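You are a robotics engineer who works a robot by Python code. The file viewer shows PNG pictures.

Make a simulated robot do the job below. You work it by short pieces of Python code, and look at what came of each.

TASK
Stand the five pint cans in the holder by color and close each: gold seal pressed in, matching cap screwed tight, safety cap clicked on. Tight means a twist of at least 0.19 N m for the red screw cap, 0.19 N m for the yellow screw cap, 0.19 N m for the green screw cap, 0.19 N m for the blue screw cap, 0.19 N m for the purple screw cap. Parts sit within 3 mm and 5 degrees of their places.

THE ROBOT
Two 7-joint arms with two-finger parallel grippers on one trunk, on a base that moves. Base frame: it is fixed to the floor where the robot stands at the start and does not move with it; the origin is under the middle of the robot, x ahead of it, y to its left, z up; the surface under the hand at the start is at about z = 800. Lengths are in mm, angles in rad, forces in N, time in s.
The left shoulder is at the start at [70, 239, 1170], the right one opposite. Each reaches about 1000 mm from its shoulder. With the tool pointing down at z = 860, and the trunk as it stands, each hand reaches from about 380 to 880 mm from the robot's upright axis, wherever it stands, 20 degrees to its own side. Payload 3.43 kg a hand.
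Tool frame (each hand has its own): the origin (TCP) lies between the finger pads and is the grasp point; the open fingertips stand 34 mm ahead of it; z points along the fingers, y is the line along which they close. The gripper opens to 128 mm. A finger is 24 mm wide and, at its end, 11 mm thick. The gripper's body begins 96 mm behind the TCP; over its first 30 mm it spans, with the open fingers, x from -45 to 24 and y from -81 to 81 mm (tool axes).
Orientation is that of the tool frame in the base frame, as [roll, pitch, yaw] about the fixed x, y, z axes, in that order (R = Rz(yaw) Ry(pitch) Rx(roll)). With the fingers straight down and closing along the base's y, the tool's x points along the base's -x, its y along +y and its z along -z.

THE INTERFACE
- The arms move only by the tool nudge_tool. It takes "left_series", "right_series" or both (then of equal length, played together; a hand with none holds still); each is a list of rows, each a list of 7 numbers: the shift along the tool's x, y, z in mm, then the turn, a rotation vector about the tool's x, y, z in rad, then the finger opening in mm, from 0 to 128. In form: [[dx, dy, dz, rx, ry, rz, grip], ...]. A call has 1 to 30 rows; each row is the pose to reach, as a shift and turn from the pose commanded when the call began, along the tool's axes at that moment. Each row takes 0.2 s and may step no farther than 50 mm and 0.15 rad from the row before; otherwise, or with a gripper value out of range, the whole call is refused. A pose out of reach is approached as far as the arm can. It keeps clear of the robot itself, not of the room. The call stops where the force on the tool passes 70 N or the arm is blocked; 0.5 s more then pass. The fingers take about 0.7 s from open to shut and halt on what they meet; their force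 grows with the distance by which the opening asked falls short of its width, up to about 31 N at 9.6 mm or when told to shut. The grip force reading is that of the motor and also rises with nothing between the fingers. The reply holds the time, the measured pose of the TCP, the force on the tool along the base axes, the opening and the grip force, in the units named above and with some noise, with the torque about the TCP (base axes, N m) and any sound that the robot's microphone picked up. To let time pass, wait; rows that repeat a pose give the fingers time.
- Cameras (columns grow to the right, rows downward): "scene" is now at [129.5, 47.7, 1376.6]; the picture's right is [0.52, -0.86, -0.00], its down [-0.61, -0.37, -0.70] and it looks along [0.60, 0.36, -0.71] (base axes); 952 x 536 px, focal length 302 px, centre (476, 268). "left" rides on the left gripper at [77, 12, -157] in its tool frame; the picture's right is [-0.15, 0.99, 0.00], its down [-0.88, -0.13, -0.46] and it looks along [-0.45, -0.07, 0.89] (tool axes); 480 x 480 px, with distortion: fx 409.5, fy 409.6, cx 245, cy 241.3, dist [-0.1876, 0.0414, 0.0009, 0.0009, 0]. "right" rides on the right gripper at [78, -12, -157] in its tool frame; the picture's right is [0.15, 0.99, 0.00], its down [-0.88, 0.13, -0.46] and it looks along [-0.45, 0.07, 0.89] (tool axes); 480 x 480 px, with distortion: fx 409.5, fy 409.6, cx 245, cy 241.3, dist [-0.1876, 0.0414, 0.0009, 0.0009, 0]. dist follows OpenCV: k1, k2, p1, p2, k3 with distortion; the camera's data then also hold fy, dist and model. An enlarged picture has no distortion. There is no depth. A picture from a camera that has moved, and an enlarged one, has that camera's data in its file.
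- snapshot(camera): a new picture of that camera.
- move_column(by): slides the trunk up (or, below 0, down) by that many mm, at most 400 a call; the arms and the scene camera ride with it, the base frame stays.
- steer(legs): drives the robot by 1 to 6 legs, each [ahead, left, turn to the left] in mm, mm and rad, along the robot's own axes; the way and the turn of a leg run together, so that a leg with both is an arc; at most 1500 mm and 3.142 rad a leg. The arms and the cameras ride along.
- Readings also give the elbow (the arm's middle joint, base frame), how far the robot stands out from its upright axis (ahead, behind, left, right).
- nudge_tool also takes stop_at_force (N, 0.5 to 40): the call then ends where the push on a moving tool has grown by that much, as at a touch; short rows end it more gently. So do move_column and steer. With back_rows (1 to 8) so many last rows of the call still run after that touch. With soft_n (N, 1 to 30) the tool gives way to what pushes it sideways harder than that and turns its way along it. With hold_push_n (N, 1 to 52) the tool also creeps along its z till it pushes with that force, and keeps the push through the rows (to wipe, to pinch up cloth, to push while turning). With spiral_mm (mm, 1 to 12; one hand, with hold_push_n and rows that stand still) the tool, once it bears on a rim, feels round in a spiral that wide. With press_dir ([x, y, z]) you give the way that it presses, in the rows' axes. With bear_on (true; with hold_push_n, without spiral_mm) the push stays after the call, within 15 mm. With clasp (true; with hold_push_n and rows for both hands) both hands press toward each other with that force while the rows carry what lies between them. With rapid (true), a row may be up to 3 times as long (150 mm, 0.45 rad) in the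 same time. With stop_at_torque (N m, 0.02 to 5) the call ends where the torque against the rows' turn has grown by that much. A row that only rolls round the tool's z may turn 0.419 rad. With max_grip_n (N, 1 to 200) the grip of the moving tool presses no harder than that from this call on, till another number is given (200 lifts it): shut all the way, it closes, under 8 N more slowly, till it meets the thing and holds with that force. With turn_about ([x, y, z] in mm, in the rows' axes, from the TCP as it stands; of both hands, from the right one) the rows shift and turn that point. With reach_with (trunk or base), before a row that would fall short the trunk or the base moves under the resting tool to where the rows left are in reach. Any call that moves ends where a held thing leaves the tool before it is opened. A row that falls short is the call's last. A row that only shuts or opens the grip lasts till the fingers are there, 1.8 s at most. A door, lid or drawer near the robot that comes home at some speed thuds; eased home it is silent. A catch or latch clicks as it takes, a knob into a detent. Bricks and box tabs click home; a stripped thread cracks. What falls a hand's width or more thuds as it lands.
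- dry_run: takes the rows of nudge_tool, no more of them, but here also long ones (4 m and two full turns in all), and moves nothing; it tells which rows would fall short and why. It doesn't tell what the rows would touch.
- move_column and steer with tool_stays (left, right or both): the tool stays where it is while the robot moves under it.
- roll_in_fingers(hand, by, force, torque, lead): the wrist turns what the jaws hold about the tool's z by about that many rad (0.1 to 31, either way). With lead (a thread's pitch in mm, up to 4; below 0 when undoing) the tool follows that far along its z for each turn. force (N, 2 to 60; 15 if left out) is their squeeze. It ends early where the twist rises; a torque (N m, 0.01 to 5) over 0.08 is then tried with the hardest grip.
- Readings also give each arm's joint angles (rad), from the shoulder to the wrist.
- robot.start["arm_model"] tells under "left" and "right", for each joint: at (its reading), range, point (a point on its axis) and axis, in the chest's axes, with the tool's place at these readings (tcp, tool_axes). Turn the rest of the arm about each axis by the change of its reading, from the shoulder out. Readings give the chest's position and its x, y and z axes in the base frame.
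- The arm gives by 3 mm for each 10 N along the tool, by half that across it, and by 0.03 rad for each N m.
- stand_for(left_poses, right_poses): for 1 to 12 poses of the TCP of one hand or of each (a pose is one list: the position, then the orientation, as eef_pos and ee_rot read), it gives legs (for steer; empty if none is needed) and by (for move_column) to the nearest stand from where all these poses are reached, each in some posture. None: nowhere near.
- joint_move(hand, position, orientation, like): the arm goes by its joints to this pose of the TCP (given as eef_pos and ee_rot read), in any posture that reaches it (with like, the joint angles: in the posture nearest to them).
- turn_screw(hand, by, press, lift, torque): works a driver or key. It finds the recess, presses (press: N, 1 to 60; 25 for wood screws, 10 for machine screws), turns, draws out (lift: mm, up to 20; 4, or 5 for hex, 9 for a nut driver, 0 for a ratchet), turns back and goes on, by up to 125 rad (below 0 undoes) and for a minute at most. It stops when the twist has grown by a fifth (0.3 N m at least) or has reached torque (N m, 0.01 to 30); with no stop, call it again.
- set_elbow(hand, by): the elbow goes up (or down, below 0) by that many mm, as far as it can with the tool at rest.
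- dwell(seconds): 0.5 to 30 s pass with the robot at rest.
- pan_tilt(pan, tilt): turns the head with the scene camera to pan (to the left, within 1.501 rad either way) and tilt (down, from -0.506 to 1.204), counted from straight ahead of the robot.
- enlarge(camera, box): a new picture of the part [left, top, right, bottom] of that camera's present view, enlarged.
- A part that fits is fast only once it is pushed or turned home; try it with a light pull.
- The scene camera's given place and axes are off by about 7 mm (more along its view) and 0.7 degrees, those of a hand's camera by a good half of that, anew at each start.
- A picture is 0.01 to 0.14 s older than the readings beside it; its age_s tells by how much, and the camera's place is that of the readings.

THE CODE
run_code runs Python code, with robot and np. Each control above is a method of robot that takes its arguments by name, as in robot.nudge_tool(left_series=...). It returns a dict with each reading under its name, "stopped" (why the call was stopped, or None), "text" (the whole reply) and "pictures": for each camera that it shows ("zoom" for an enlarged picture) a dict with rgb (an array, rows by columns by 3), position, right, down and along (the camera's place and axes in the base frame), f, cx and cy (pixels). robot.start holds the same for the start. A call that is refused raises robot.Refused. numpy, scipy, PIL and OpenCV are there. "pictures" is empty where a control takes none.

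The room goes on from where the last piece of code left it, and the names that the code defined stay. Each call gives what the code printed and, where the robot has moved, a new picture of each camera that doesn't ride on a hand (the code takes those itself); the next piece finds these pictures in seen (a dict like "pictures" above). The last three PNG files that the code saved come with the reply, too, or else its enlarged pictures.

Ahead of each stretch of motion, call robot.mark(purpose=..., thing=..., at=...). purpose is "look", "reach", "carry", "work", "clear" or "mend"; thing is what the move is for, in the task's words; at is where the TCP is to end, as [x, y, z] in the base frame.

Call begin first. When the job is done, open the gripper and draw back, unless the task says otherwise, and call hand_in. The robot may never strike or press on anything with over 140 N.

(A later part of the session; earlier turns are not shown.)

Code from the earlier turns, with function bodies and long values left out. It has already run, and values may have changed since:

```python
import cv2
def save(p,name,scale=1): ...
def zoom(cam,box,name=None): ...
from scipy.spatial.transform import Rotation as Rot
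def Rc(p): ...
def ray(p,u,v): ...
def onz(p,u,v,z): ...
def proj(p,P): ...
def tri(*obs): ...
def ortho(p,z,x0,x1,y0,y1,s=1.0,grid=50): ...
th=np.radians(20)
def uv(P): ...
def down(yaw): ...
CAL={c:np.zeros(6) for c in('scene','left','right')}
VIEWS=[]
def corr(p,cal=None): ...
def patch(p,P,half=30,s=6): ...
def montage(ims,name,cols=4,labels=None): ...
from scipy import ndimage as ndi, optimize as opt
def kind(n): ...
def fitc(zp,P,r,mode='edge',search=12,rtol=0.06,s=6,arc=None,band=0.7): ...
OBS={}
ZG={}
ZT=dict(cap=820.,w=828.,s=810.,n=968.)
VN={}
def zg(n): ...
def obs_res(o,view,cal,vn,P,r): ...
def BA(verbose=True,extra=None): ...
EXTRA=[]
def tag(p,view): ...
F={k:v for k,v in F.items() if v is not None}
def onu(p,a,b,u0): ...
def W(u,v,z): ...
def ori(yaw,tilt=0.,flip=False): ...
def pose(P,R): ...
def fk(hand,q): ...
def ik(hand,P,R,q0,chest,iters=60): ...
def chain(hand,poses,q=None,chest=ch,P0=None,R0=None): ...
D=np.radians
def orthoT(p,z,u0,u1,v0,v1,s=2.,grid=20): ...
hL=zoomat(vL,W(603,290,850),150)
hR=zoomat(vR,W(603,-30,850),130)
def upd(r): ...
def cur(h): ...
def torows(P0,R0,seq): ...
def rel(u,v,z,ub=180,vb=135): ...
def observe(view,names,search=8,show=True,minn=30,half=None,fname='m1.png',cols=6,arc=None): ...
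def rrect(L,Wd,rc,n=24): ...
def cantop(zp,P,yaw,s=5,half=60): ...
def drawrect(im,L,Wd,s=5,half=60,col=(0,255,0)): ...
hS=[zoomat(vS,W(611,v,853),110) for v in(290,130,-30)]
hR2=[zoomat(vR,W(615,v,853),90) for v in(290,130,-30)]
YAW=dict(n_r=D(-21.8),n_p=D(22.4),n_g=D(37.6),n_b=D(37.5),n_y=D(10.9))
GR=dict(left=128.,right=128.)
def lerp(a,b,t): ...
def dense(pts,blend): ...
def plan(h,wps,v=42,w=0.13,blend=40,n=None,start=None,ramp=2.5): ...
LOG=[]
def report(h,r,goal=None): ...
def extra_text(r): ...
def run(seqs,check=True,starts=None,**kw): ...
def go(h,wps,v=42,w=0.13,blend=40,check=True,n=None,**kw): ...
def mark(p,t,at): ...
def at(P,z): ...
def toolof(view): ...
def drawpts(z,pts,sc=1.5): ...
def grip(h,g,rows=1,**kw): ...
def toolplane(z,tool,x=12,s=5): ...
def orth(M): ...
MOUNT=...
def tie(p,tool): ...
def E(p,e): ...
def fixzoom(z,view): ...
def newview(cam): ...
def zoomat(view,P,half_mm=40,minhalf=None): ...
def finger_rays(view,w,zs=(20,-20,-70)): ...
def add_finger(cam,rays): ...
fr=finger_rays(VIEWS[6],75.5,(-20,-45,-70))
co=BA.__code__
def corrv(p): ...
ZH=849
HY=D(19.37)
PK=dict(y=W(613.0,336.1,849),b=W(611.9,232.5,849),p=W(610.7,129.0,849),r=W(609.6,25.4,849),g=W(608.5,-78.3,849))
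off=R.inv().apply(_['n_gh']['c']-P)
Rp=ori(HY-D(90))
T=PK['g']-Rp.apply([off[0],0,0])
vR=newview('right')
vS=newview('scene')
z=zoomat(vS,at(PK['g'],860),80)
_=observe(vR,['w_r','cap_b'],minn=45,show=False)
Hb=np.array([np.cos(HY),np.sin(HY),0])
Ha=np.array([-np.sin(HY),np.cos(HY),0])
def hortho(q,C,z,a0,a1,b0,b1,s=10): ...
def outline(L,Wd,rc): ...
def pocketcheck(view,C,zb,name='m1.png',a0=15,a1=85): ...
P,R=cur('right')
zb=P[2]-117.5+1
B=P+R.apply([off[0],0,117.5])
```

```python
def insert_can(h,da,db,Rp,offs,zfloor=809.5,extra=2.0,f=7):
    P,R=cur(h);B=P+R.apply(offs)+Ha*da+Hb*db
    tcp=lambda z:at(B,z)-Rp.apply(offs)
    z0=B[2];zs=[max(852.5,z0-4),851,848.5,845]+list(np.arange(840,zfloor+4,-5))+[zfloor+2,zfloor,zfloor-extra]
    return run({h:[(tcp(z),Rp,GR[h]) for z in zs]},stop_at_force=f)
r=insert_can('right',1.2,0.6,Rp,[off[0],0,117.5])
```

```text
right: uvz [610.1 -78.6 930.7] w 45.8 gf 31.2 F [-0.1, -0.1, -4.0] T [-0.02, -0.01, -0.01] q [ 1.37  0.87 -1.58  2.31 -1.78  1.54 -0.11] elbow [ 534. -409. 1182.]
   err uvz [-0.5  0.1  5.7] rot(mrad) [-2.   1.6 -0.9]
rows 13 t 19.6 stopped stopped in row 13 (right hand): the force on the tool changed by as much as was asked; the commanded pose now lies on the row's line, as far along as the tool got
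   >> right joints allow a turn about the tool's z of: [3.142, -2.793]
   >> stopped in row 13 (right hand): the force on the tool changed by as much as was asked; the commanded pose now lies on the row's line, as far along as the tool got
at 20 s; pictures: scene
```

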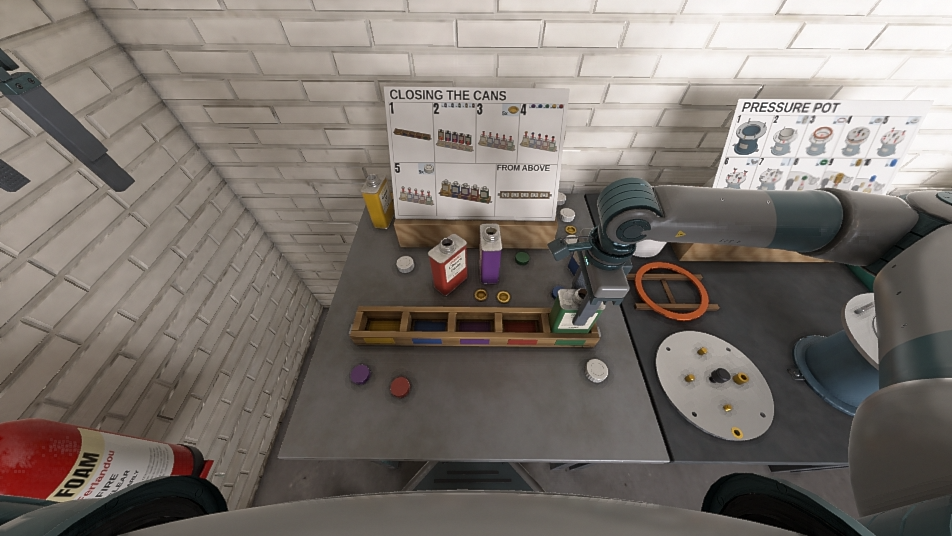

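```python
ZTAB=804.5
OB={}
def box(n,C,half,R): OB[n]=('b',np.array(C,float),np.array(half,float),R)
def cyl(n,C,r,z0,z1): OB[n]=('c',np.array([C[0],C[1],(z0+z1)/2]),r,(z1-z0)/2)
Rz=lambda a:Rot.from_euler('z',a)
def setcan(c,P,yaw,zb):
    box('can_'+c,at(P,zb+67.5),[43,23,67.5],Rz(yaw));cyl('neck_'+c,P,15.5,zb+135,zb+153)
for c in 'rpby': setcan(c,F['n_'+c],YAW['n_'+c],ZTAB)
setcan('g',PK['g'],HY+D(90),812.5)
box('holder',at(PK['p'],827),[37,267,22.5],Rz(HY));box('table',W(750,0,ZTAB-20),[385,900,20],Rz(th))
box('block',W(960,128,855),[88,214,50],Rz(th));box('board',W(960,128,1034),[4,213,150],Rz(th)*Rot.from_euler('y',D(29.3)))
box('wall',W(1190,0,1200),[50,2000,1200],Rz(th));cyl('pot',W(915,-338,0),70,ZTAB,960)
def smalls():
    for n,P in F.items():
        k=kind(n)
        if k in('cap','w','s') and n not in GONE: cyl(n,P,dict(cap=19,w=22,s=15.6)[k],ZTAB,ZT[k])
        elif n in GONE: OB.pop(n,None)
GONE=set();smalls()
def sdf(o,X):
    if o[0]=='b': q=np.abs(o[3].inv().apply(X-o[1]))-o[2]
    else: d=X-o[1];q=np.c_[np.hypot(d[:,0],d[:,1])-o[2],np.abs(d[:,2])-o[3]]
    return np.linalg.norm(np.maximum(q,0),axis=1)+np.minimum(q.max(1),0)
def bpts(lo,hi,st=8):
    g=[np.linspace(a,b,max(2,int(abs(b-a)/st)+2)) for a,b in zip(lo,hi)];G=np.stack(np.meshgrid(*g,indexing='ij'),-1).reshape(-1,3)
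    return G[((G==np.array(lo))|(G==np.array(hi))).any(1)]
def cpts(r,z0,z1,c=(0,0)):
    a,z=np.meshgrid(np.linspace(0,6.283,24,endpoint=False),np.linspace(z0,z1,max(2,int(abs(z1-z0)/10)+1)));return np.c_[c[0]+r*np.cos(a.ravel()),c[1]+r*np.sin(a.ravel()),z.ravel()]
def handpts(h,g):
    g=g/2;fin=np.concatenate([bpts([-12,sg*g,-11],[12,sg*(g+12),34],6) for sg in(1,-1)]+[bpts([-12,sg*g,-96],[12,sg*(g+18),-11]) for sg in(1,-1)])
    body=np.r_[bpts([-45,-72,-155],[24,72,-96],12),cpts(48,-290,-155)]
    cam=bpts([55,MOUNT[h][0][1]-22,-205],[110,MOUNT[h][0][1]+22,-145],12)
    return dict(fingers=fin,body=body,cam=cam)
def clearance(h,seq,held=None,skip=(),top=4,w=None):
    res={}
    for i,(P,R,g) in enumerate(seq):
        parts=handpts(h,w if w is not None else g)
        if held is not None: parts['held']=held
        for pn,X in parts.items():
            X=P+R.apply(X)
            for n,o in OB.items():
                if n in skip or (pn,n) in skip: continue
                d=sdf(o,X).min()
                if d<res.get((pn,n),(1e9,))[0]: res[pn,n]=(round(float(d),1),i)
    print('clear:',sorted([(v,k) for k,v in res.items()])[:top]);return min(v[0] for v in res.values())
r=grip('right',76)
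P,R=cur('right')
s=plan('right',[(at(P,1022),None),(at(F['n_b'],1022),ori(YAW['n_b'])),(at(F['n_b'],922),None)],blend=25,w=0.145)
clearance('right',s);print(len(s))
```

```text
right: uvz [610.1 -78.4 931.2] w 75.9 gf 0.1 F [0.0, -0.3, 0.7] T [0.06, -0.01, 0.01] q [ 1.37  0.87 -1.58  2.31 -1.78  1.53 -0.11] elbow [ 530. -411. 1189.]
stopped None
   >> right joints allow a turn about the tool's z of: [3.142, -2.793]
clear: [((13.4, 0), ('fingers', 'can_g')), ((15.0, 19), ('fingers', 'can_b')), ((20.9, 2), ('fingers', 'neck_g')), ((22.5, 19), ('fingers', 'neck_b'))]
20
at 20 s; pictures: scene
```

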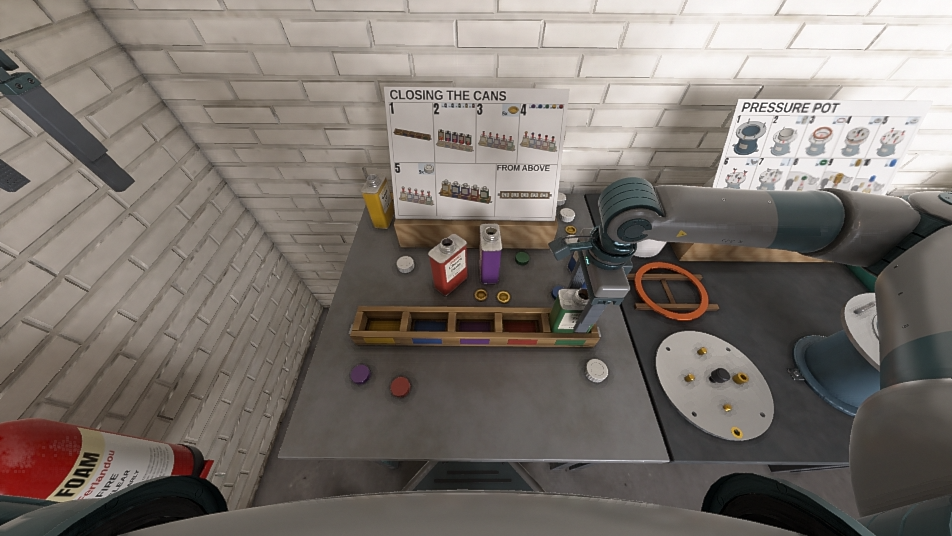

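```python
ZT['N']=965.3
def seated(c):
    n='n_'+c.upper();F[n]=at(PK[c],ZT['N']);ZG[n]='N';return n
vR=newview('right');_=observe(vR,[seated('g'),'w_r'],minn=45,show=False)
mark('reach','blue can',at(F['n_b'],922))
r=run({'right':s})
vR=newview('right');_=observe(vR,['n_b','s_c','cap_b','w_3','s_e','cap_g'],minn=50)
P,R=cur('right');print('neck in tool',R.inv().apply(_['n_b']['c']-P))
vS=newview('scene');_=observe(vS,['n_G','cap_g','w_l','cap_r','cap_p','w_r','n_r','n_p'],minn=45,show=False)
```

```text
n_G 14 [1.5 0.3] 12.24 66 | w_r 14 [0.6 0.4] 13.41 46 | 
right: uvz [ 768.9 -154.6  922.3] w 75.9 gf 0.0 F [0.1, 0.0, 0.2] T [-0.01, -0.02, 0.0] q [ 1.4   0.85 -1.55  1.77 -1.7   1.48 -2.52] elbow [ 539. -406. 1191.]
   err uvz [-1.4 -2.6  0.3] rot(mrad) [3.8 6.5 0.1]
rows 20 t 24.6 stopped None
   >> right joints allow a turn about the tool's z of: [5.585, -0.349]
n_b 15 [-0.3 -0.4] 12.18 59 | s_c 15 [-0.3 -0.5] 15.62 68 | cap_b 15 [-0.1 -1.1] 18.67 54 | w_3 15 [-0.7 -0.2] 13.44 36 | s_e 15 [-0.9 -0.2] 15.76 70 | cap_g 15 [-5.1 -5. ] 18.76 32 | 
neck in tool [ -1.45   2.09 -34.91]
n_G 16 [2.3 1.1] 12.2 72 | cap_g 16 [1.2 1. ] 18.49 61 | w_l 16 [0.7 1.2] 13.48 72 | cap_r 16 [0.3 0.4] 18.85 52 | cap_p 16 [0.5 1.1] 18.46 58 | w_r 16 [0.7 0.9] 13.47 72 | n_r 16 [0.7 1.1] 12.18 72 | n_p 16 [0.7 1.1] 12.2 63 |
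at 25 s; pictures: scene, m1.png
```

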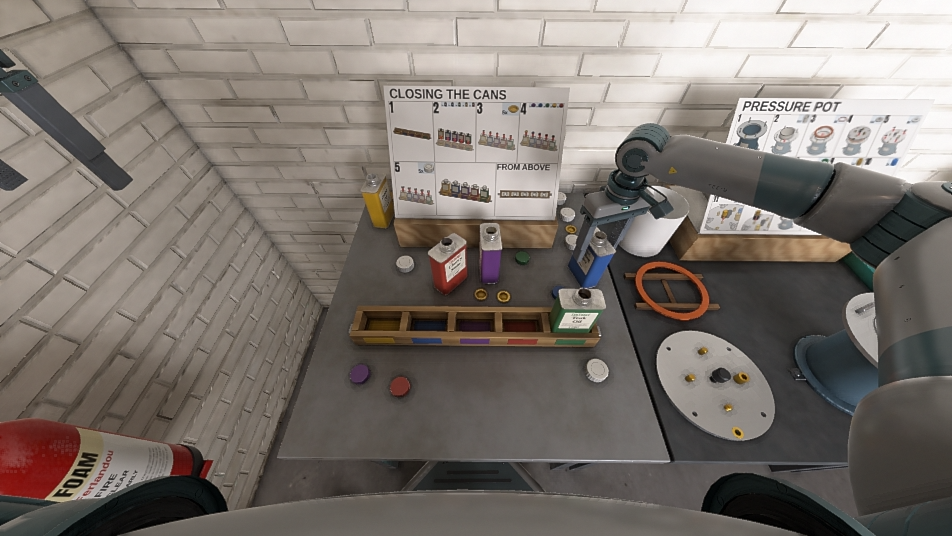

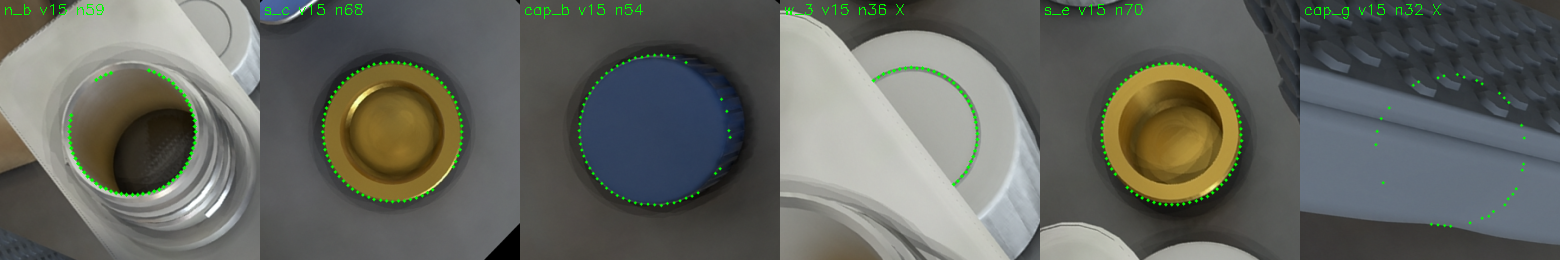

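```python
CMD={h:cur(h) for h in('left','right')};NC=dict(left=1,right=1)
def resync(h): CMD[h]=cur(h);NC[h]=1
def run(seqs,check=True,base='meas',blendcmd=True,**kw):
    n=max(len(s) for s in seqs.values());args={};st={}
    for h,s in seqs.items():
        s=s+[s[-1]]*(n-len(s));st[h]=CMD[h] if base=='cmd' else cur(h);args[h+'_series']=torows(*st[h],s)
    assert n<=30,n
    if check:
        t=robot.dry_run(**args)['text']
        if 'short' in t: print('DRY:',t);return None
    r=upd(robot.nudge_tool(**args,**kw))
    for h,s in seqs.items():
        P0,R0=CMD[h];line=[(P0,R0,0)]+[(P0+R0.apply(x[:3]),R0*Rot.from_rotvec(x[3:6]),0) for x in args[h+'_series']]
        Pm,Rm=cur(h);c=line[-1]
        if r['stopped']:
            c=min((lerp(a,b,t) for a,b in zip(line,line[1:]) for t in np.linspace(0,1,21)),key=lambda x:np.linalg.norm(x[0]-Pm)+50*(x[1]*Rm.inv()).magnitude())
        if blendcmd:
            NC[h]+=1;c=lerp(c,(Pm,Rm,0),max(1/NC[h],0.2))
        CMD[h]=(c[0],c[1])
        if any(k in kw for k in('hold_push_n','soft_n','spiral_mm')): resync(h)
        GR[h]=s[-1][2];report(h,r,s[-1])
        print('   meas-cmd',uv(Pm-CMD[h][0]).round(1),(uv((Rm*CMD[h][1].inv()).as_rotvec())*1e3).round(1))
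    print('rows',n,'t',r['time_s'],'stopped',r['stopped']);extra_text(r);LOG.append(r['text'])
    return r
def extra_text(r):
    for l in r['text'].split('\n'):
        if not l.startswith(('left_','right_','time_s','trunk travel','robot x','stands out','chest','head pan','left joints allow','right joints allow','stopped in')): print('   >>',l)
def go(h,wps,v=42,w=0.13,blend=40,check=True,n=None,base='cmd',**kw): return run({h:plan(h,wps,v,w,blend,n,start=CMD[h] if base=='cmd' else None)},check,base,**kw)
T=at(_['n_b']['c'] if 'n_b' in _ else OBS['n_b',15]['c'],922);Rg=ori(YAW['n_b'])
r=run({'right':[(T,Rg,62),(T,Rg,54),(T,Rg,0)]})
def inhand_neck(h,Pn,show=False):
    v=newview(h);F['n_tmp']=np.array(Pn,float);o=observe(v,['n_tmp'],minn=100,show=show)['n_tmp'];del F['n_tmp']
    P,R=cur(h);off=R.inv().apply(o['c']-P);print('neck in tool',off);return off
offn=inhand_neck('right',F['n_b']);P,R=cur('right')
offB=R.inv().apply(at(P+R.apply(offn),ZTAB)-P);offB[1]=0;print(offB)
def canpts(offB,R0=None):
    X=bpts([-43,-23,0],[43,23,135],8)
    return offB+(X*[1,1,-1] if R0 is None else R0.apply(X))
T=at(PK['b'],857)-Rp.apply(offB)
s=plan('right',[(at(P,995),None),(W(712,-50,995),ori(HY-D(45))),(W(655,90,995),Rp),(at(T,995),None),(T,None)],v=40,w=0.14,blend=[28,80,80,25],start=CMD['right'])
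clearance('right',s,canpts(offB),skip=('can_b','neck_b',('held','table')),w=46);print(len(s))
```

```text
right: uvz [ 770.6 -151.8  921.6] w 45.9 gf 31.4 F [0.8, -1.5, 0.7] T [0.0, -0.03, -0.02] q [ 1.4   0.84 -1.55  1.78 -1.72  1.49 -2.5 ] elbow [ 543. -402. 1188.]
   err uvz [ 0.8  0.5 -0.4] rot(mrad) [-7.6 -4.5 -0.9]
   meas-cmd [ 0.4  0.2 -0.2] [-3.8 -2.2 -0.5]
rows 3 t 25.8 stopped None
n_tmp 17 [0.7 1.1] 12.24 60 | 
neck in tool [ -0.89   0.05 -35.61]
[ -0.59   0.   117.09]
clear: [((7.5, 20), ('held', 'holder')), ((19.1, 0), ('held', 's_c')), ((35.3, 11), ('fingers', 'can_g')), ((35.4, 9), ('held', 'can_g'))]
21
at 26 s; pictures: scene, 230_zoom.png
```

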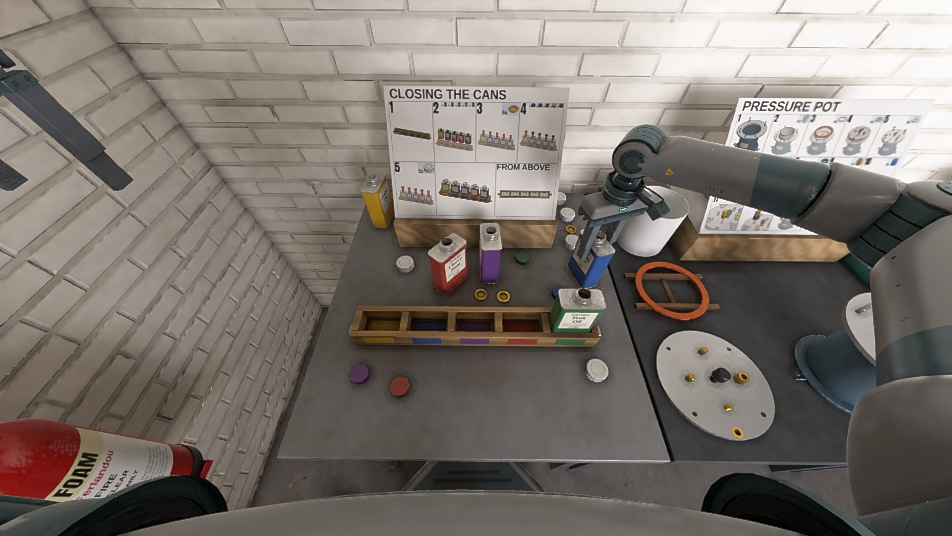

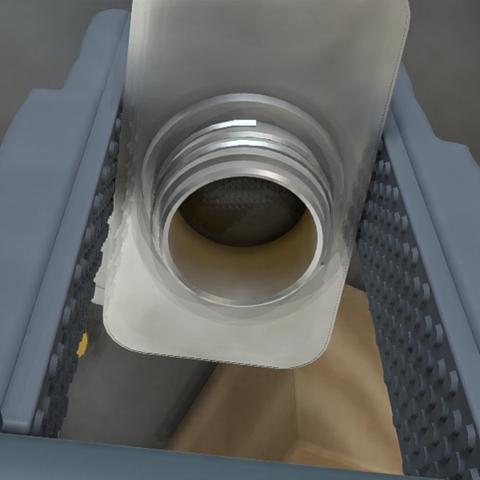

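```python
GONE|={'n_b'}
mark('carry','blue can',at(T,930))
r=run({'right':s},base='cmd')
vR=newview('right');_=observe(vR,['cap_r','s_a','s_b','n_r'],minn=50,show=False)
P,R=cur('right');B=P+R.apply(offB);print('predicted bottom a,b,z',(B-PK['b'])@Ha,(B-PK['b'])@Hb,B[2])
pz=pocketcheck(vR,PK['b'],B[2]+1)
```

```text
right: uvz [614.2 235.5 973.1] w 45.9 gf 31.4 F [0.0, -0.7, -4.0] T [-0.01, -0.01, 0.0] q [ 1.44  0.07 -1.53  1.9  -1.69  1.64  0.26] elbow [ 663. -102. 1191.]
   err uvz [ 2.3  2.4 -1. ] rot(mrad) [4.  0.6 3.1]
   meas-cmd [ 1.5  1.6 -0.7] [2.7 0.4 2.1]
rows 21 t 30.7 stopped None
cap_r 18 [-0.4  1.1] 18.7 58 | s_a 18 [-0.8 -1.8] 15.38 33 | s_b 18 [-0.8  1.6] 16.01 38 | n_r 18 [-1.6  1.1] 12.18 59 | 
predicted bottom a,b,z 2.9412313656238607 2.196301968958582 856.0045621680109
at 31 s; pictures: scene, m1.png
```

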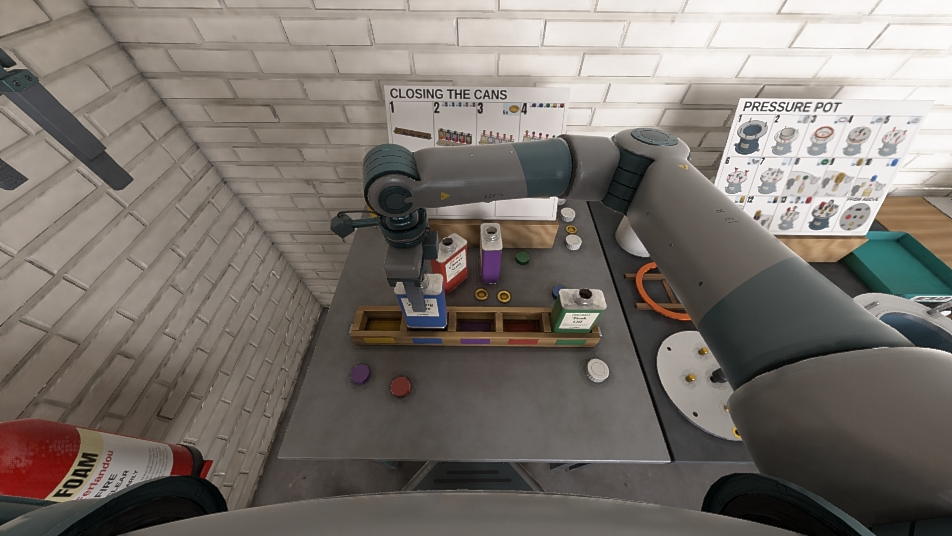

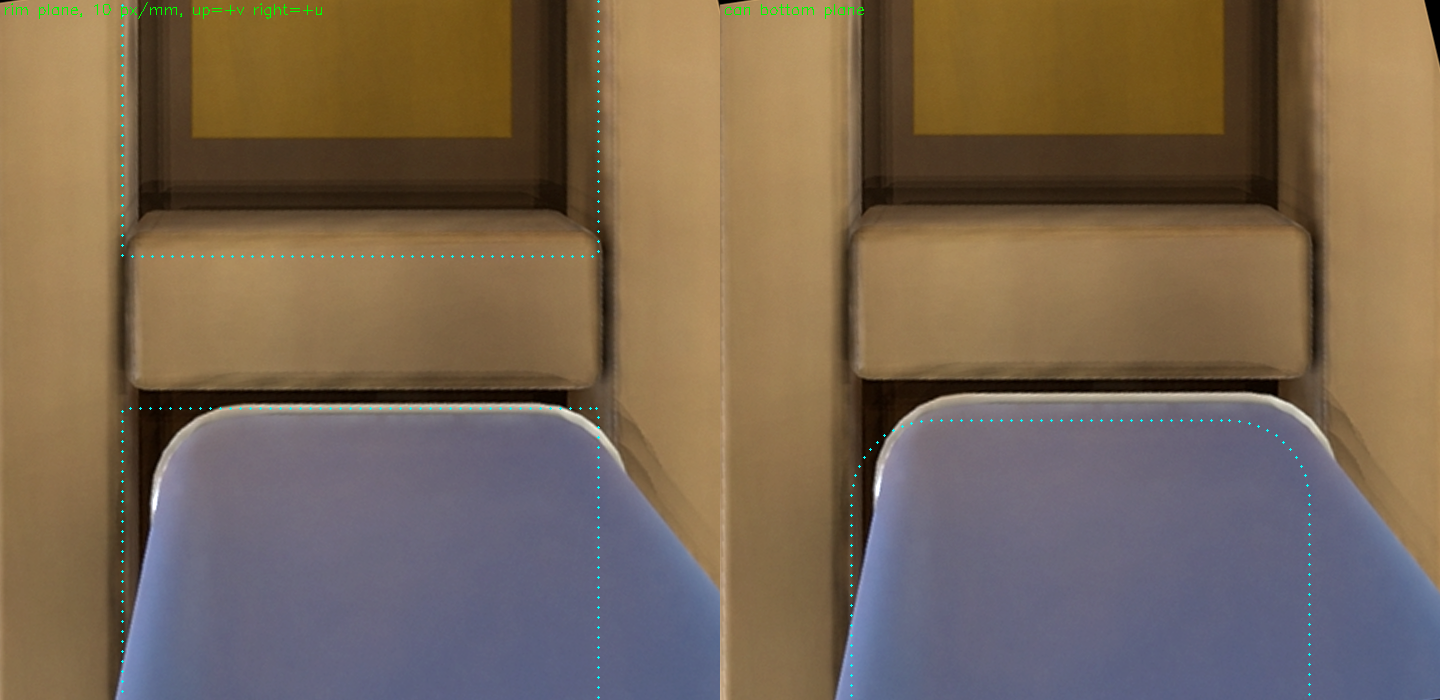

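```python
def insert_can(h,da,db,Rp,offs,zfloor=812.5,extra=1.0,f=6):
    P,R=cur(h);B=P+R.apply(offs)+Ha*da+Hb*db
    tcp=lambda z:at(B,z)-Rp.apply(offs)
    z0=B[2];zs=[max(852.5,z0-3),851,848.5,845]+list(np.arange(840,zfloor+5,-5))+[zfloor+3,zfloor+1.5,zfloor,zfloor-extra]
    return run({h:[(tcp(z),Rp,GR[h]) for z in zs]},stop_at_force=f)
r=insert_can('right',-0.8,-1.8,Rp,offB);P,R=cur('right');print('bottom z',(P+R.apply(offB))[2])
```

```text
right: uvz [613.3 233.9 931. ] w 45.9 gf 30.9 F [0.8, -0.9, 0.4] T [0.03, 0.03, 0.03] q [ 1.38  0.07 -1.59  1.89 -1.76  1.6   0.26] elbow [ 662.  -99. 1166.]
   err uvz [ 0.9 -1.4  2.4] rot(mrad) [-4.1 -4.5 -5.9]
   meas-cmd [1.8 0.3 1.3] [-1.  -3.1 -2.8]
rows 13 t 33.5 stopped None
bottom z 813.9104822233521
at 34 s; pictures: scene
```

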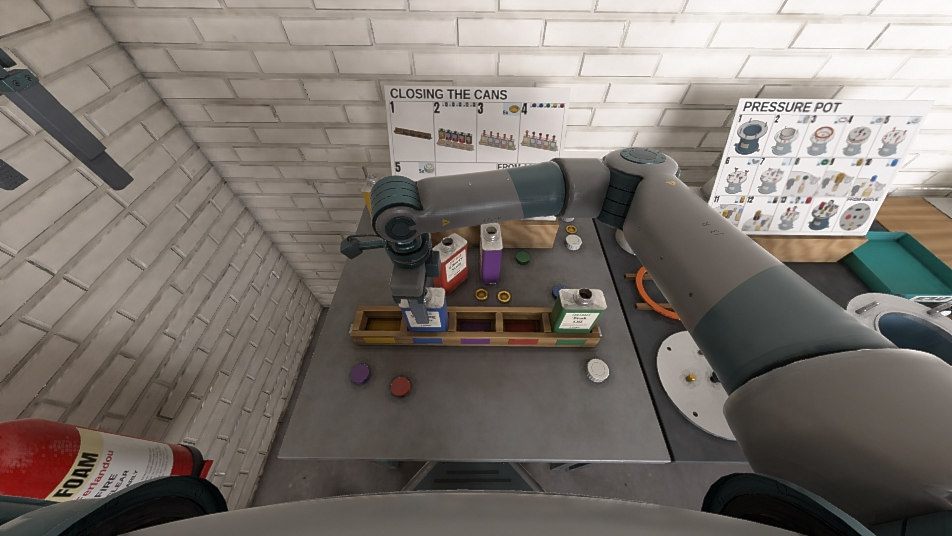

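```python
mark('clear','blue can',at(PK['b'],1020))
r=grip('right',76);setcan('b',PK['b'],HY+D(90),813)
vR=newview('right');_=observe(vR,[seated('b'),'cap_r'],minn=50,show=False)
BA(['n_r','n_p','n_B','n_G'])
P,R=cur('right')
def lift(P,z): return (at(P,z),None)
s=plan('right',[lift(CMD['right'][0],1022),(at(F['n_r'],1022),ori(YAW['n_r'])),lift(F['n_r'],922)],blend=25,w=0.145,start=CMD['right'])
if clearance('right',s)>8:
    mark('reach','red can',at(F['n_r'],922))
    r=run({'right':s},base='cmd')
    vR=newview('right');_=observe(vR,['n_r','s_a','s_b','w_l','s_d','n_B'],minn=50)
    P,R=cur('right');print('neck in tool',R.inv().apply(_['n_r']['c']-P))
```

```text
right: uvz [613.3 235.  927.2] w 76.2 gf 0.2 F [-0.6, -0.7, 0.4] T [-0.05, 0.04, -0.03] q [ 1.38  0.07 -1.59  1.88 -1.77  1.6   0.26] elbow [ 655. -100. 1162.]
stopped None
n_B 19 [1.3 2.4] 12.16 66 | cap_r 19 [1.8 1.4] 18.59 54 | 
cost 69.1 nobs 273
scene [ 4.79 -0.89 -6.72] [-9.16  4.36  0.41] sd [1.13 1.52 1.7  1.93 2.05 2.  ]
left [ 0.54  2.77 -0.78] [ 5.69  0.46 -6.58] sd [1.02 1.36 1.81 1.99 1.8  1.75]
right [-0.48 -3.23  2.41] [-2.23 -1.69  2.14] sd [0.21 0.94 1.71 1.1  1.12 1.43]
{'N': (965.8, 2.0), 'cap': (818.9, 2.0), 'n': (957.0, 1.9), 's': (811.1, 2.0), 'w': (823.9, 2.0)} {'cap': 18.69, 'n': 12.22, 's': 15.79, 'w': 13.48}
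n_B [496.11 429.57 965.8 ] [0.5  0.54] [613.11 233.99]
n_G [599.73 134.93 965.8 ] [0.43 0.37] [609.71 -78.33]
n_p [706.43 356.32 957.02] [0.35 0.31] [785.69  93.22]
n_r [640.01 436.62 957.02] [0.38 0.33] [750.74 191.39]
clear: [((14.5, 0), ('fingers', 'can_b')), ((14.6, 10), ('fingers', 'can_r')), ((21.9, 4), ('fingers', 'neck_b')), ((22.1, 11), ('fingers', 'neck_r'))]
right: uvz [750.9 191.  921.3] w 76.2 gf 0.2 F [1.4, -0.2, -0.4] T [0.03, -0.01, 0.01] q [ 1.4   0.15 -1.57  1.56 -1.74  1.55 -1.  ] elbow [ 658. -138. 1172.]
   err uvz [ 0.2 -0.4 -0.7] rot(mrad) [-3.6 -4.9  0.9]
   meas-cmd [ 0.1 -0.3 -0.6] [-2.8 -3.9  0.7]
rows 13 t 37.3 stopped None
n_r 20 [ 0.6 -0.4] 12.24 72 | s_a 20 [ 0.9 -0.4] 15.81 72 | s_b 20 [ 1.1 -0.4] 15.85 72 | w_l 20 [ 0.4 -0.4] 13.49 72 | s_d 20 [ 0.9 -0.9] 15.28 39 | 
neck in tool [ -0.52   0.05 -35.72]
at 37 s; pictures: scene, m1.png
```

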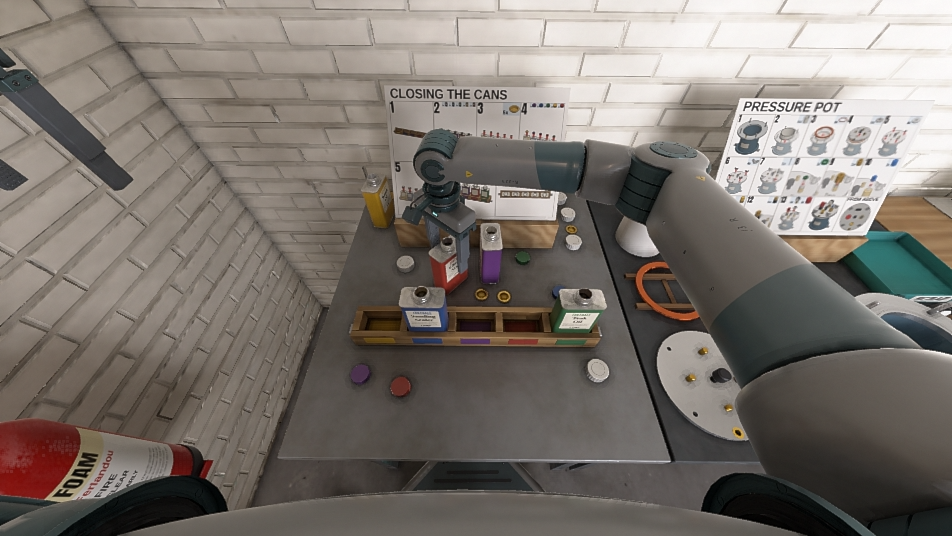

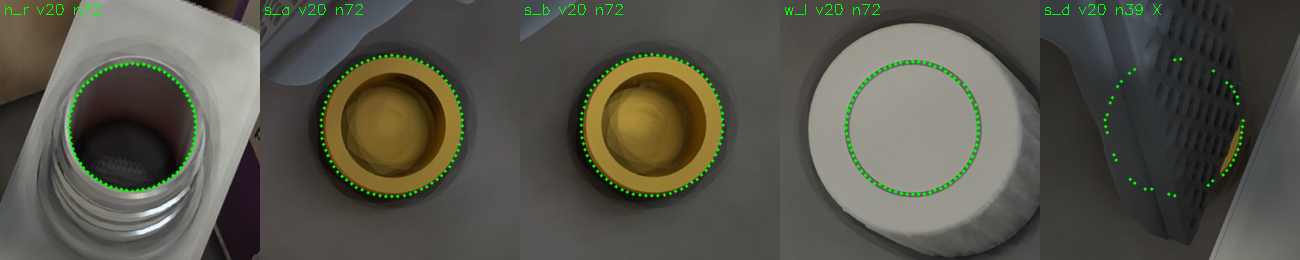

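```python
def take_can(h,c):
    r=grip(h,0);offn=inhand_neck(h,F['n_'+c]);P,R=cur(h)
    offB=R.inv().apply(at(P+R.apply(offn),ZTAB)-P);offB[1]=0;print('bottom in tool',offB);return offB
offB=take_can('right','r');P,R=CMD['right']
T=at(PK['r'],857)-Rp.apply(offB)
s=plan('right',[lift(P,995),(W(688,150,995),ori(HY-D(70))),(at(T,995),Rp),(T,None)],v=38,w=0.14,blend=[25,60,25],start=CMD['right'])
if clearance('right',s,canpts(offB),skip=('can_r','neck_r',('held','table')),w=46)>6:
    mark('carry','red can',at(T,930))
    r=run({'right':s},base='cmd')
    vR=newview('right')
    P,R=cur('right');B=P+R.apply(offB);print('predicted bottom a,b,z',(B-PK['r'])@Ha,(B-PK['r'])@Hb,B[2])
    pz=pocketcheck(vR,PK['r'],B[2]+1)
```

```text
right: uvz [751.2 191.2 921.3] w 45.6 gf 31.5 F [0.8, -0.2, 0.2] T [0.05, -0.02, 0.0] q [ 1.4   0.15 -1.57  1.55 -1.74  1.55 -1.  ] elbow [ 663. -137. 1173.]
stopped None
n_tmp 21 [0.5 0.2] 12.25 72 | 
neck in tool [ -0.08   0.18 -35.72]
bottom in tool [  0.68   0.   116.8 ]
clear: [((7.5, 11), ('held', 'holder')), ((10.4, 5), ('held', 'can_p')), ((17.7, 10), ('held', 'can_g')), ((24.2, 5), ('held', 'can_b'))]
right: uvz [607.4  26.3 973. ] w 45.6 gf 31.4 F [-0.3, -0.1, -3.2] T [0.01, -0.01, 0.01] q [ 1.41  0.58 -1.48  2.27 -1.68  1.66  0.13] elbow [ 613. -312. 1186.]
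   err uvz [-2.2  1.6 -0.8] rot(mrad) [-3.  -1.6 -5.9]
   meas-cmd [-1.7  1.3 -0.6] [-2.4 -1.2 -4.7]
rows 12 t 41.6 stopped None
predicted bottom a,b,z 1.2361300385737612 -1.9831672026828298 856.2007150363846
at 42 s; pictures: scene, m1.png
```

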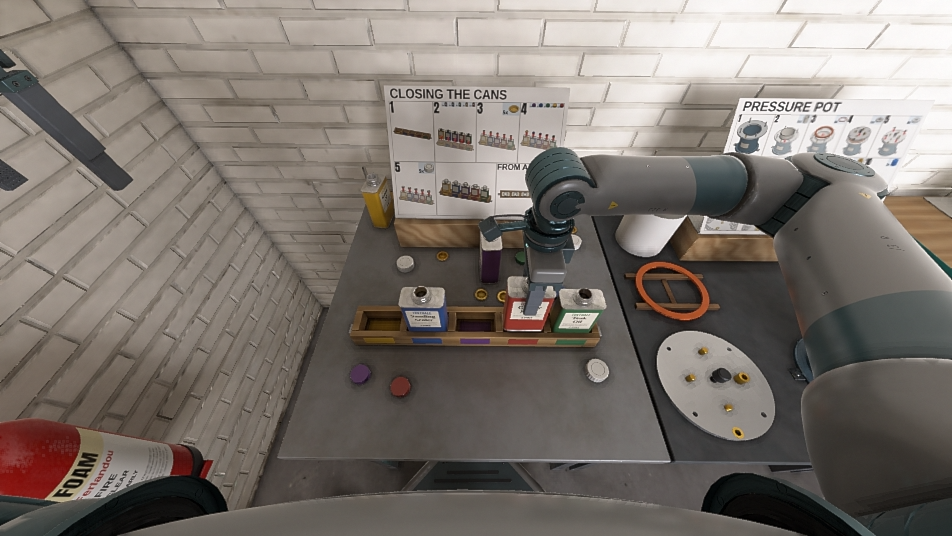

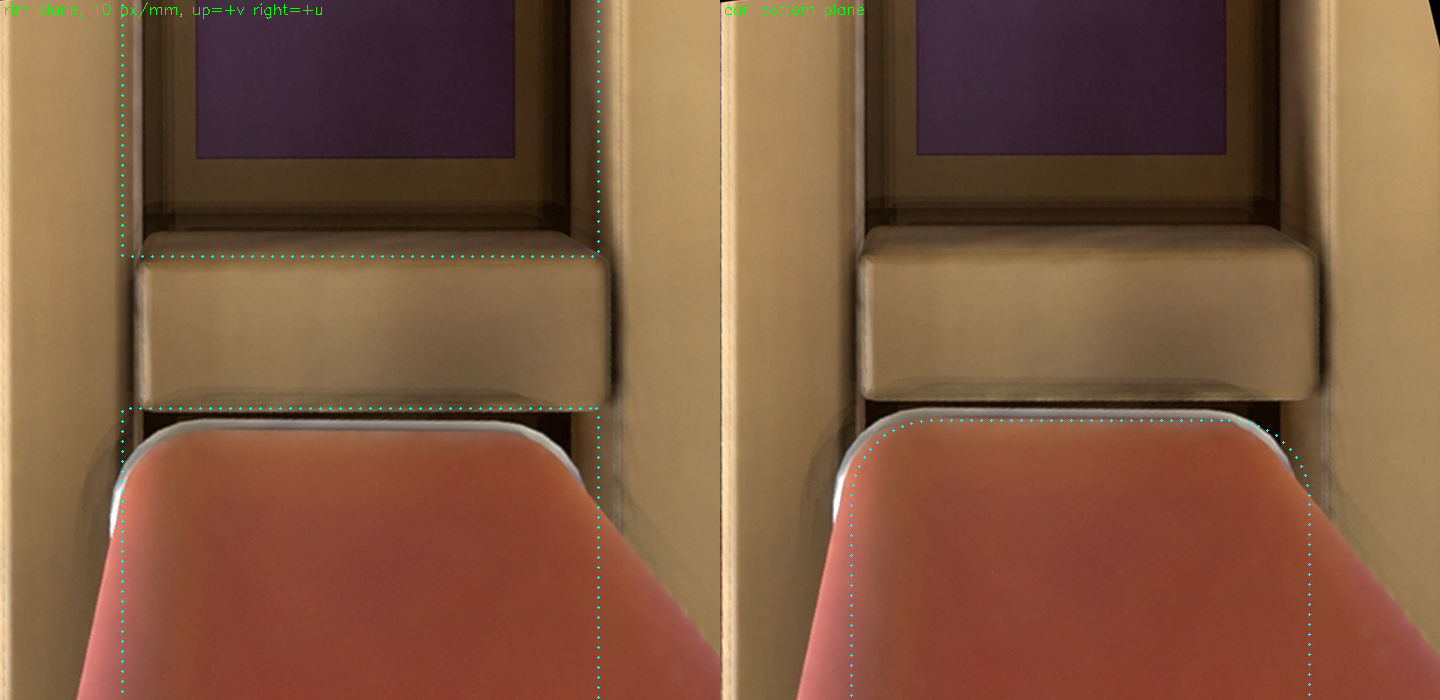

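```python
r=insert_can('right',-1.4,3.1,Rp,offB,zfloor=813.3);P,R=cur('right');print('bottom z',(P+R.apply(offB))[2])
```

```text
right: uvz [611.2  22.6 929.6] w 45.6 gf 30.8 F [-1.0, 0.3, -2.4] T [-0.01, 0.03, 0.0] q [ 1.33  0.59 -1.53  2.24 -1.78  1.62  0.08] elbow [ 605. -316. 1156.]
   err uvz [ 0.5 -1.9  0.5] rot(mrad) [ 4.  -1.6  3.1]
   meas-cmd [-0.9 -0.6 -0.1] [ 1.3 -2.3 -1.3]
rows 13 t 44.4 stopped None
bottom z 812.805882573748
at 44 s; pictures: scene
```

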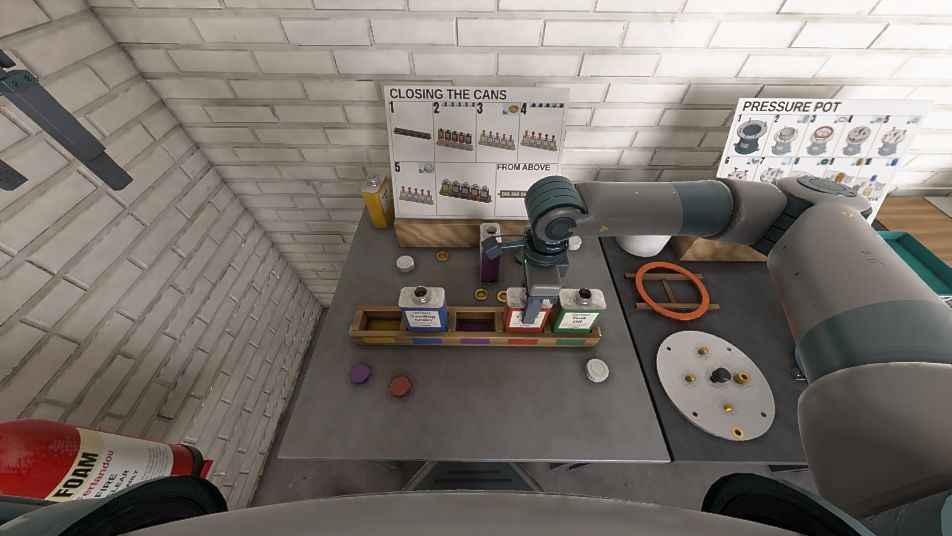

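```python
mark('clear','red can',at(PK['r'],1020))
r=grip('right',76);setcan('r',PK['r'],HY+D(90),813)
vR=newview('right');_=observe(vR,[seated('r'),'s_b','cap_b','w_r'],minn=55,show=False)
s=plan('right',[lift(CMD['right'][0],1022),(at(F['n_p'],1022),ori(YAW['n_p'])),lift(F['n_p'],922)],blend=25,w=0.145,start=CMD['right'])
if clearance('right',s)>8:
    mark('reach','purple can',at(F['n_p'],922))
    r=run({'right':s},base='cmd')
    vR=newview('right');_=observe(vR,['n_p','s_a','s_b','cap_g','s_d'],minn=50)
    P,R=cur('right');print('neck in tool',R.inv().apply(_['n_p']['c']-P))
    vS=newview('scene');_=observe(vS,['n_G','n_R','n_B','w_l','cap_r','cap_p','w_r','s_d'],minn=50,show=False)
```

```text
right: uvz [611.9  23.1 928.2] w 75.8 gf 0.1 F [-1.3, -0.2, 0.0] T [-0.03, -0.03, 0.04] q [ 1.33  0.59 -1.53  2.24 -1.79  1.62  0.08] elbow [ 605. -316. 1156.]
stopped None
n_R 23 [2.  0.5] 12.09 56 | s_b 23 [-0.7 -0.9] 15.73 72 | cap_b 23 [-0.  -0.3] 18.23 32 | w_r 23 [ 2.9 -2.6] 13.47 27 | 
clear: [((12.4, 1), ('fingers', 'can_r')), ((14.9, 17), ('fingers', 'can_p')), ((19.8, 2), ('fingers', 'neck_r')), ((22.4, 17), ('fingers', 'neck_p'))]
right: uvz [786.4  93.5 921.3] w 75.8 gf 0.1 F [0.2, 0.6, 0.9] T [0.0, -0.01, 0.0] q [ 1.38  0.34 -1.53  1.59 -1.75  1.55 -1.94] elbow [ 648. -217. 1171.]
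   err uvz [ 0.7  0.3 -0.7] rot(mrad) [-0.7  2.  -0.4]
   meas-cmd [ 0.6  0.2 -0.6] [-0.5  1.6 -0.3]
rows 18 t 49.1 stopped None
n_p 24 [ 1.4 -0.5] 12.21 54 | s_a 24 [ 2.1 -0.1] 15.7 72 | s_b 24 [2. 0.] 15.68 72 | cap_g 24 [ 2.1 -0.5] 18.31 55 | s_d 24 [ 2.  -0.5] 15.87 43 | 
neck in tool [ -0.35  -1.22 -35.72]
n_G 25 [0.4 0.5] 12.18 70 | n_R 25 [2.7 1.3] 12.32 69 | n_B 25 [0.7 0.3] 12.21 72 | w_l 25 [0.4 0.6] 13.5 72 | cap_r 25 [-0.  -0.1] 18.93 51 | cap_p 25 [0.3 0.5] 18.47 56 | w_r 25 [0.4 0.5] 13.47 72 | s_d 25 [0.4 0.6] 16.07 64 |
at 49 s; pictures: scene, m1.png
```

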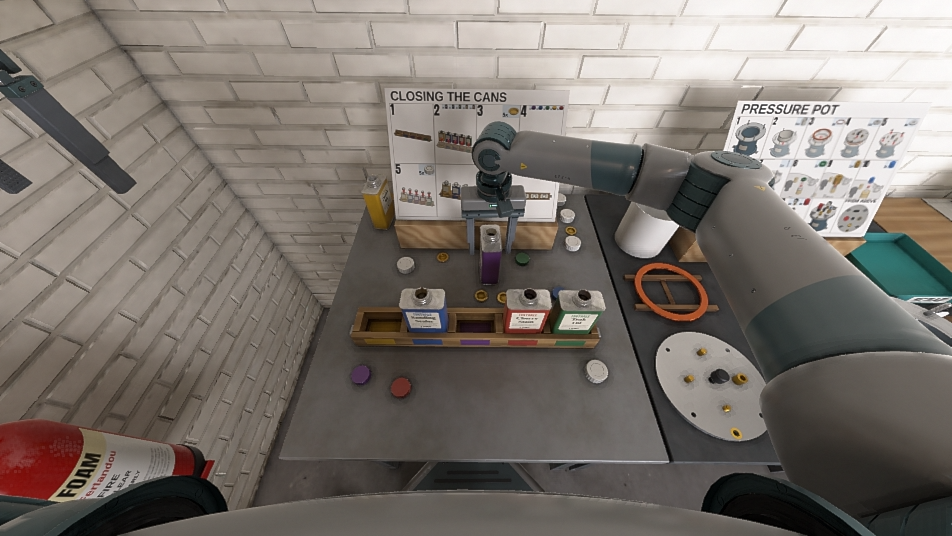

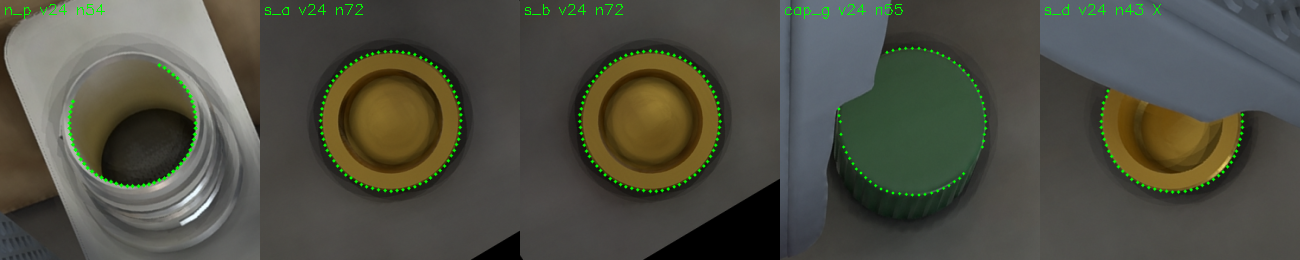

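```python
offB=take_can('right','p');P,R=CMD['right']
T=at(PK['p'],857)-Rp.apply(offB)
s=plan('right',[lift(P,992),(at(T,992)+Hb*75,Rp),(at(T,992),Rp),(T,None)],v=36,w=0.14,blend=[25,35,18],start=CMD['right'])
if clearance('right',s,canpts(offB),skip=('can_p','neck_p',('held','table')),w=46)>6:
    mark('carry','purple can',at(T,930))
    r=run({'right':s},base='cmd')
    vR=newview('right')
    P,R=cur('right');B=P+R.apply(offB);print('predicted bottom a,b,z',(B-PK['p'])@Ha,(B-PK['p'])@Hb,B[2])
    pz=pocketcheck(vR,PK['p'],B[2]+1)
```

```text
right: uvz [786.4  93.1 921. ] w 45.9 gf 31.4 F [-0.8, 1.3, -0.3] T [0.11, -0.01, 0.0] q [ 1.38  0.34 -1.53  1.59 -1.76  1.55 -1.93] elbow [ 645. -216. 1170.]
stopped None
n_tmp 26 [1.5 0.7] 12.28 55 | 
neck in tool [ -1.08   0.24 -36.01]
bottom in tool [ -0.63   0.   116.5 ]
clear: [((7.5, 17), ('held', 'holder')), ((17.4, 14), ('held', 'can_r')), ((17.5, 15), ('held', 'can_b')), ((19.7, 0), ('held', 's_a'))]
right: uvz [611.4 128.8 973.7] w 45.9 gf 30.7 F [0.8, 0.4, -4.2] T [0.03, 0.02, -0.01] q [ 1.39  0.31 -1.47  2.12 -1.7   1.7   0.23] elbow [ 648. -206. 1172.]
   err uvz [ 0.7 -0.9  0.2] rot(mrad) [-1.  -2.6  4.1]
   meas-cmd [ 0.6 -0.7  0.2] [-0.8 -2.1  3.3]
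rows 18 t 54.3 stopped None
predicted bottom a,b,z -0.9828888511225177 1.0155993442844644 857.198561282791
at 54 s; pictures: scene, m1.png
```

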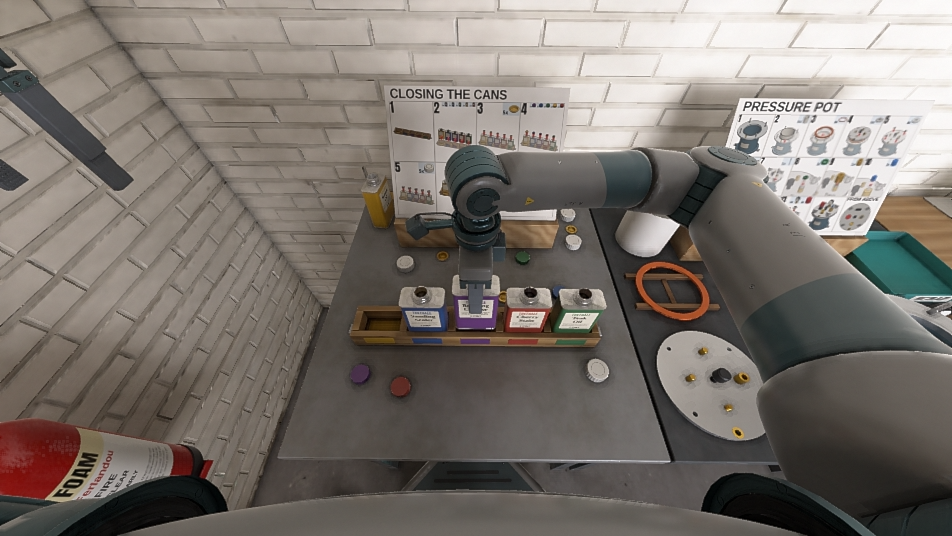

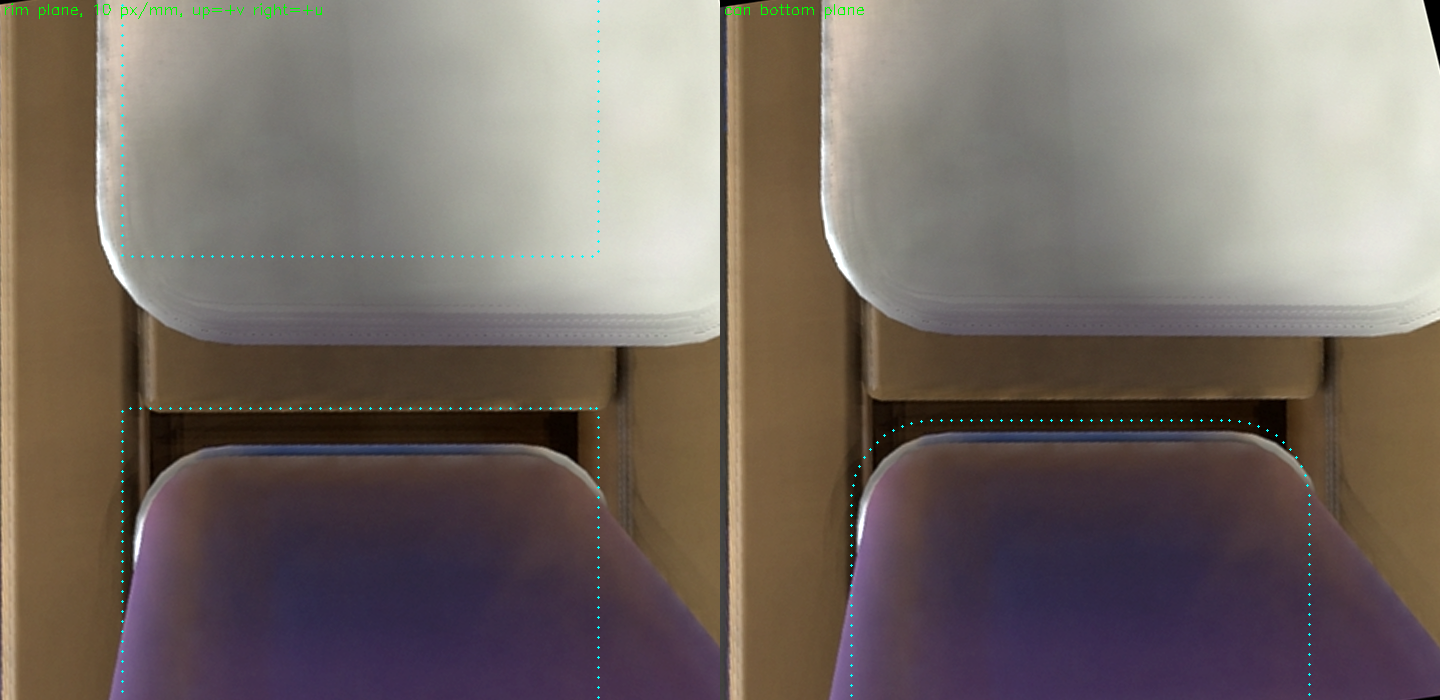

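```python
r=insert_can('right',0.9,1.1,Rp,offB,zfloor=813.3);P,R=cur('right');print('bottom z',(P+R.apply(offB))[2])
```

```text
right: uvz [611.2 130.8 929.4] w 45.9 gf 30.9 F [-0.6, -0.2, -0.4] T [-0.01, -0.04, 0.02] q [ 1.32  0.32 -1.52  2.1  -1.8   1.66  0.22] elbow [ 644. -206. 1141.]
   err uvz [-1.6  1.3  0.6] rot(mrad) [-3.  -1.5 -7.9]
   meas-cmd [-0.8  0.5  0.6] [-3.1 -2.9 -3.6]
rows 13 t 57.1 stopped None
bottom z 812.9000360648338
at 57 s; pictures: scene
```

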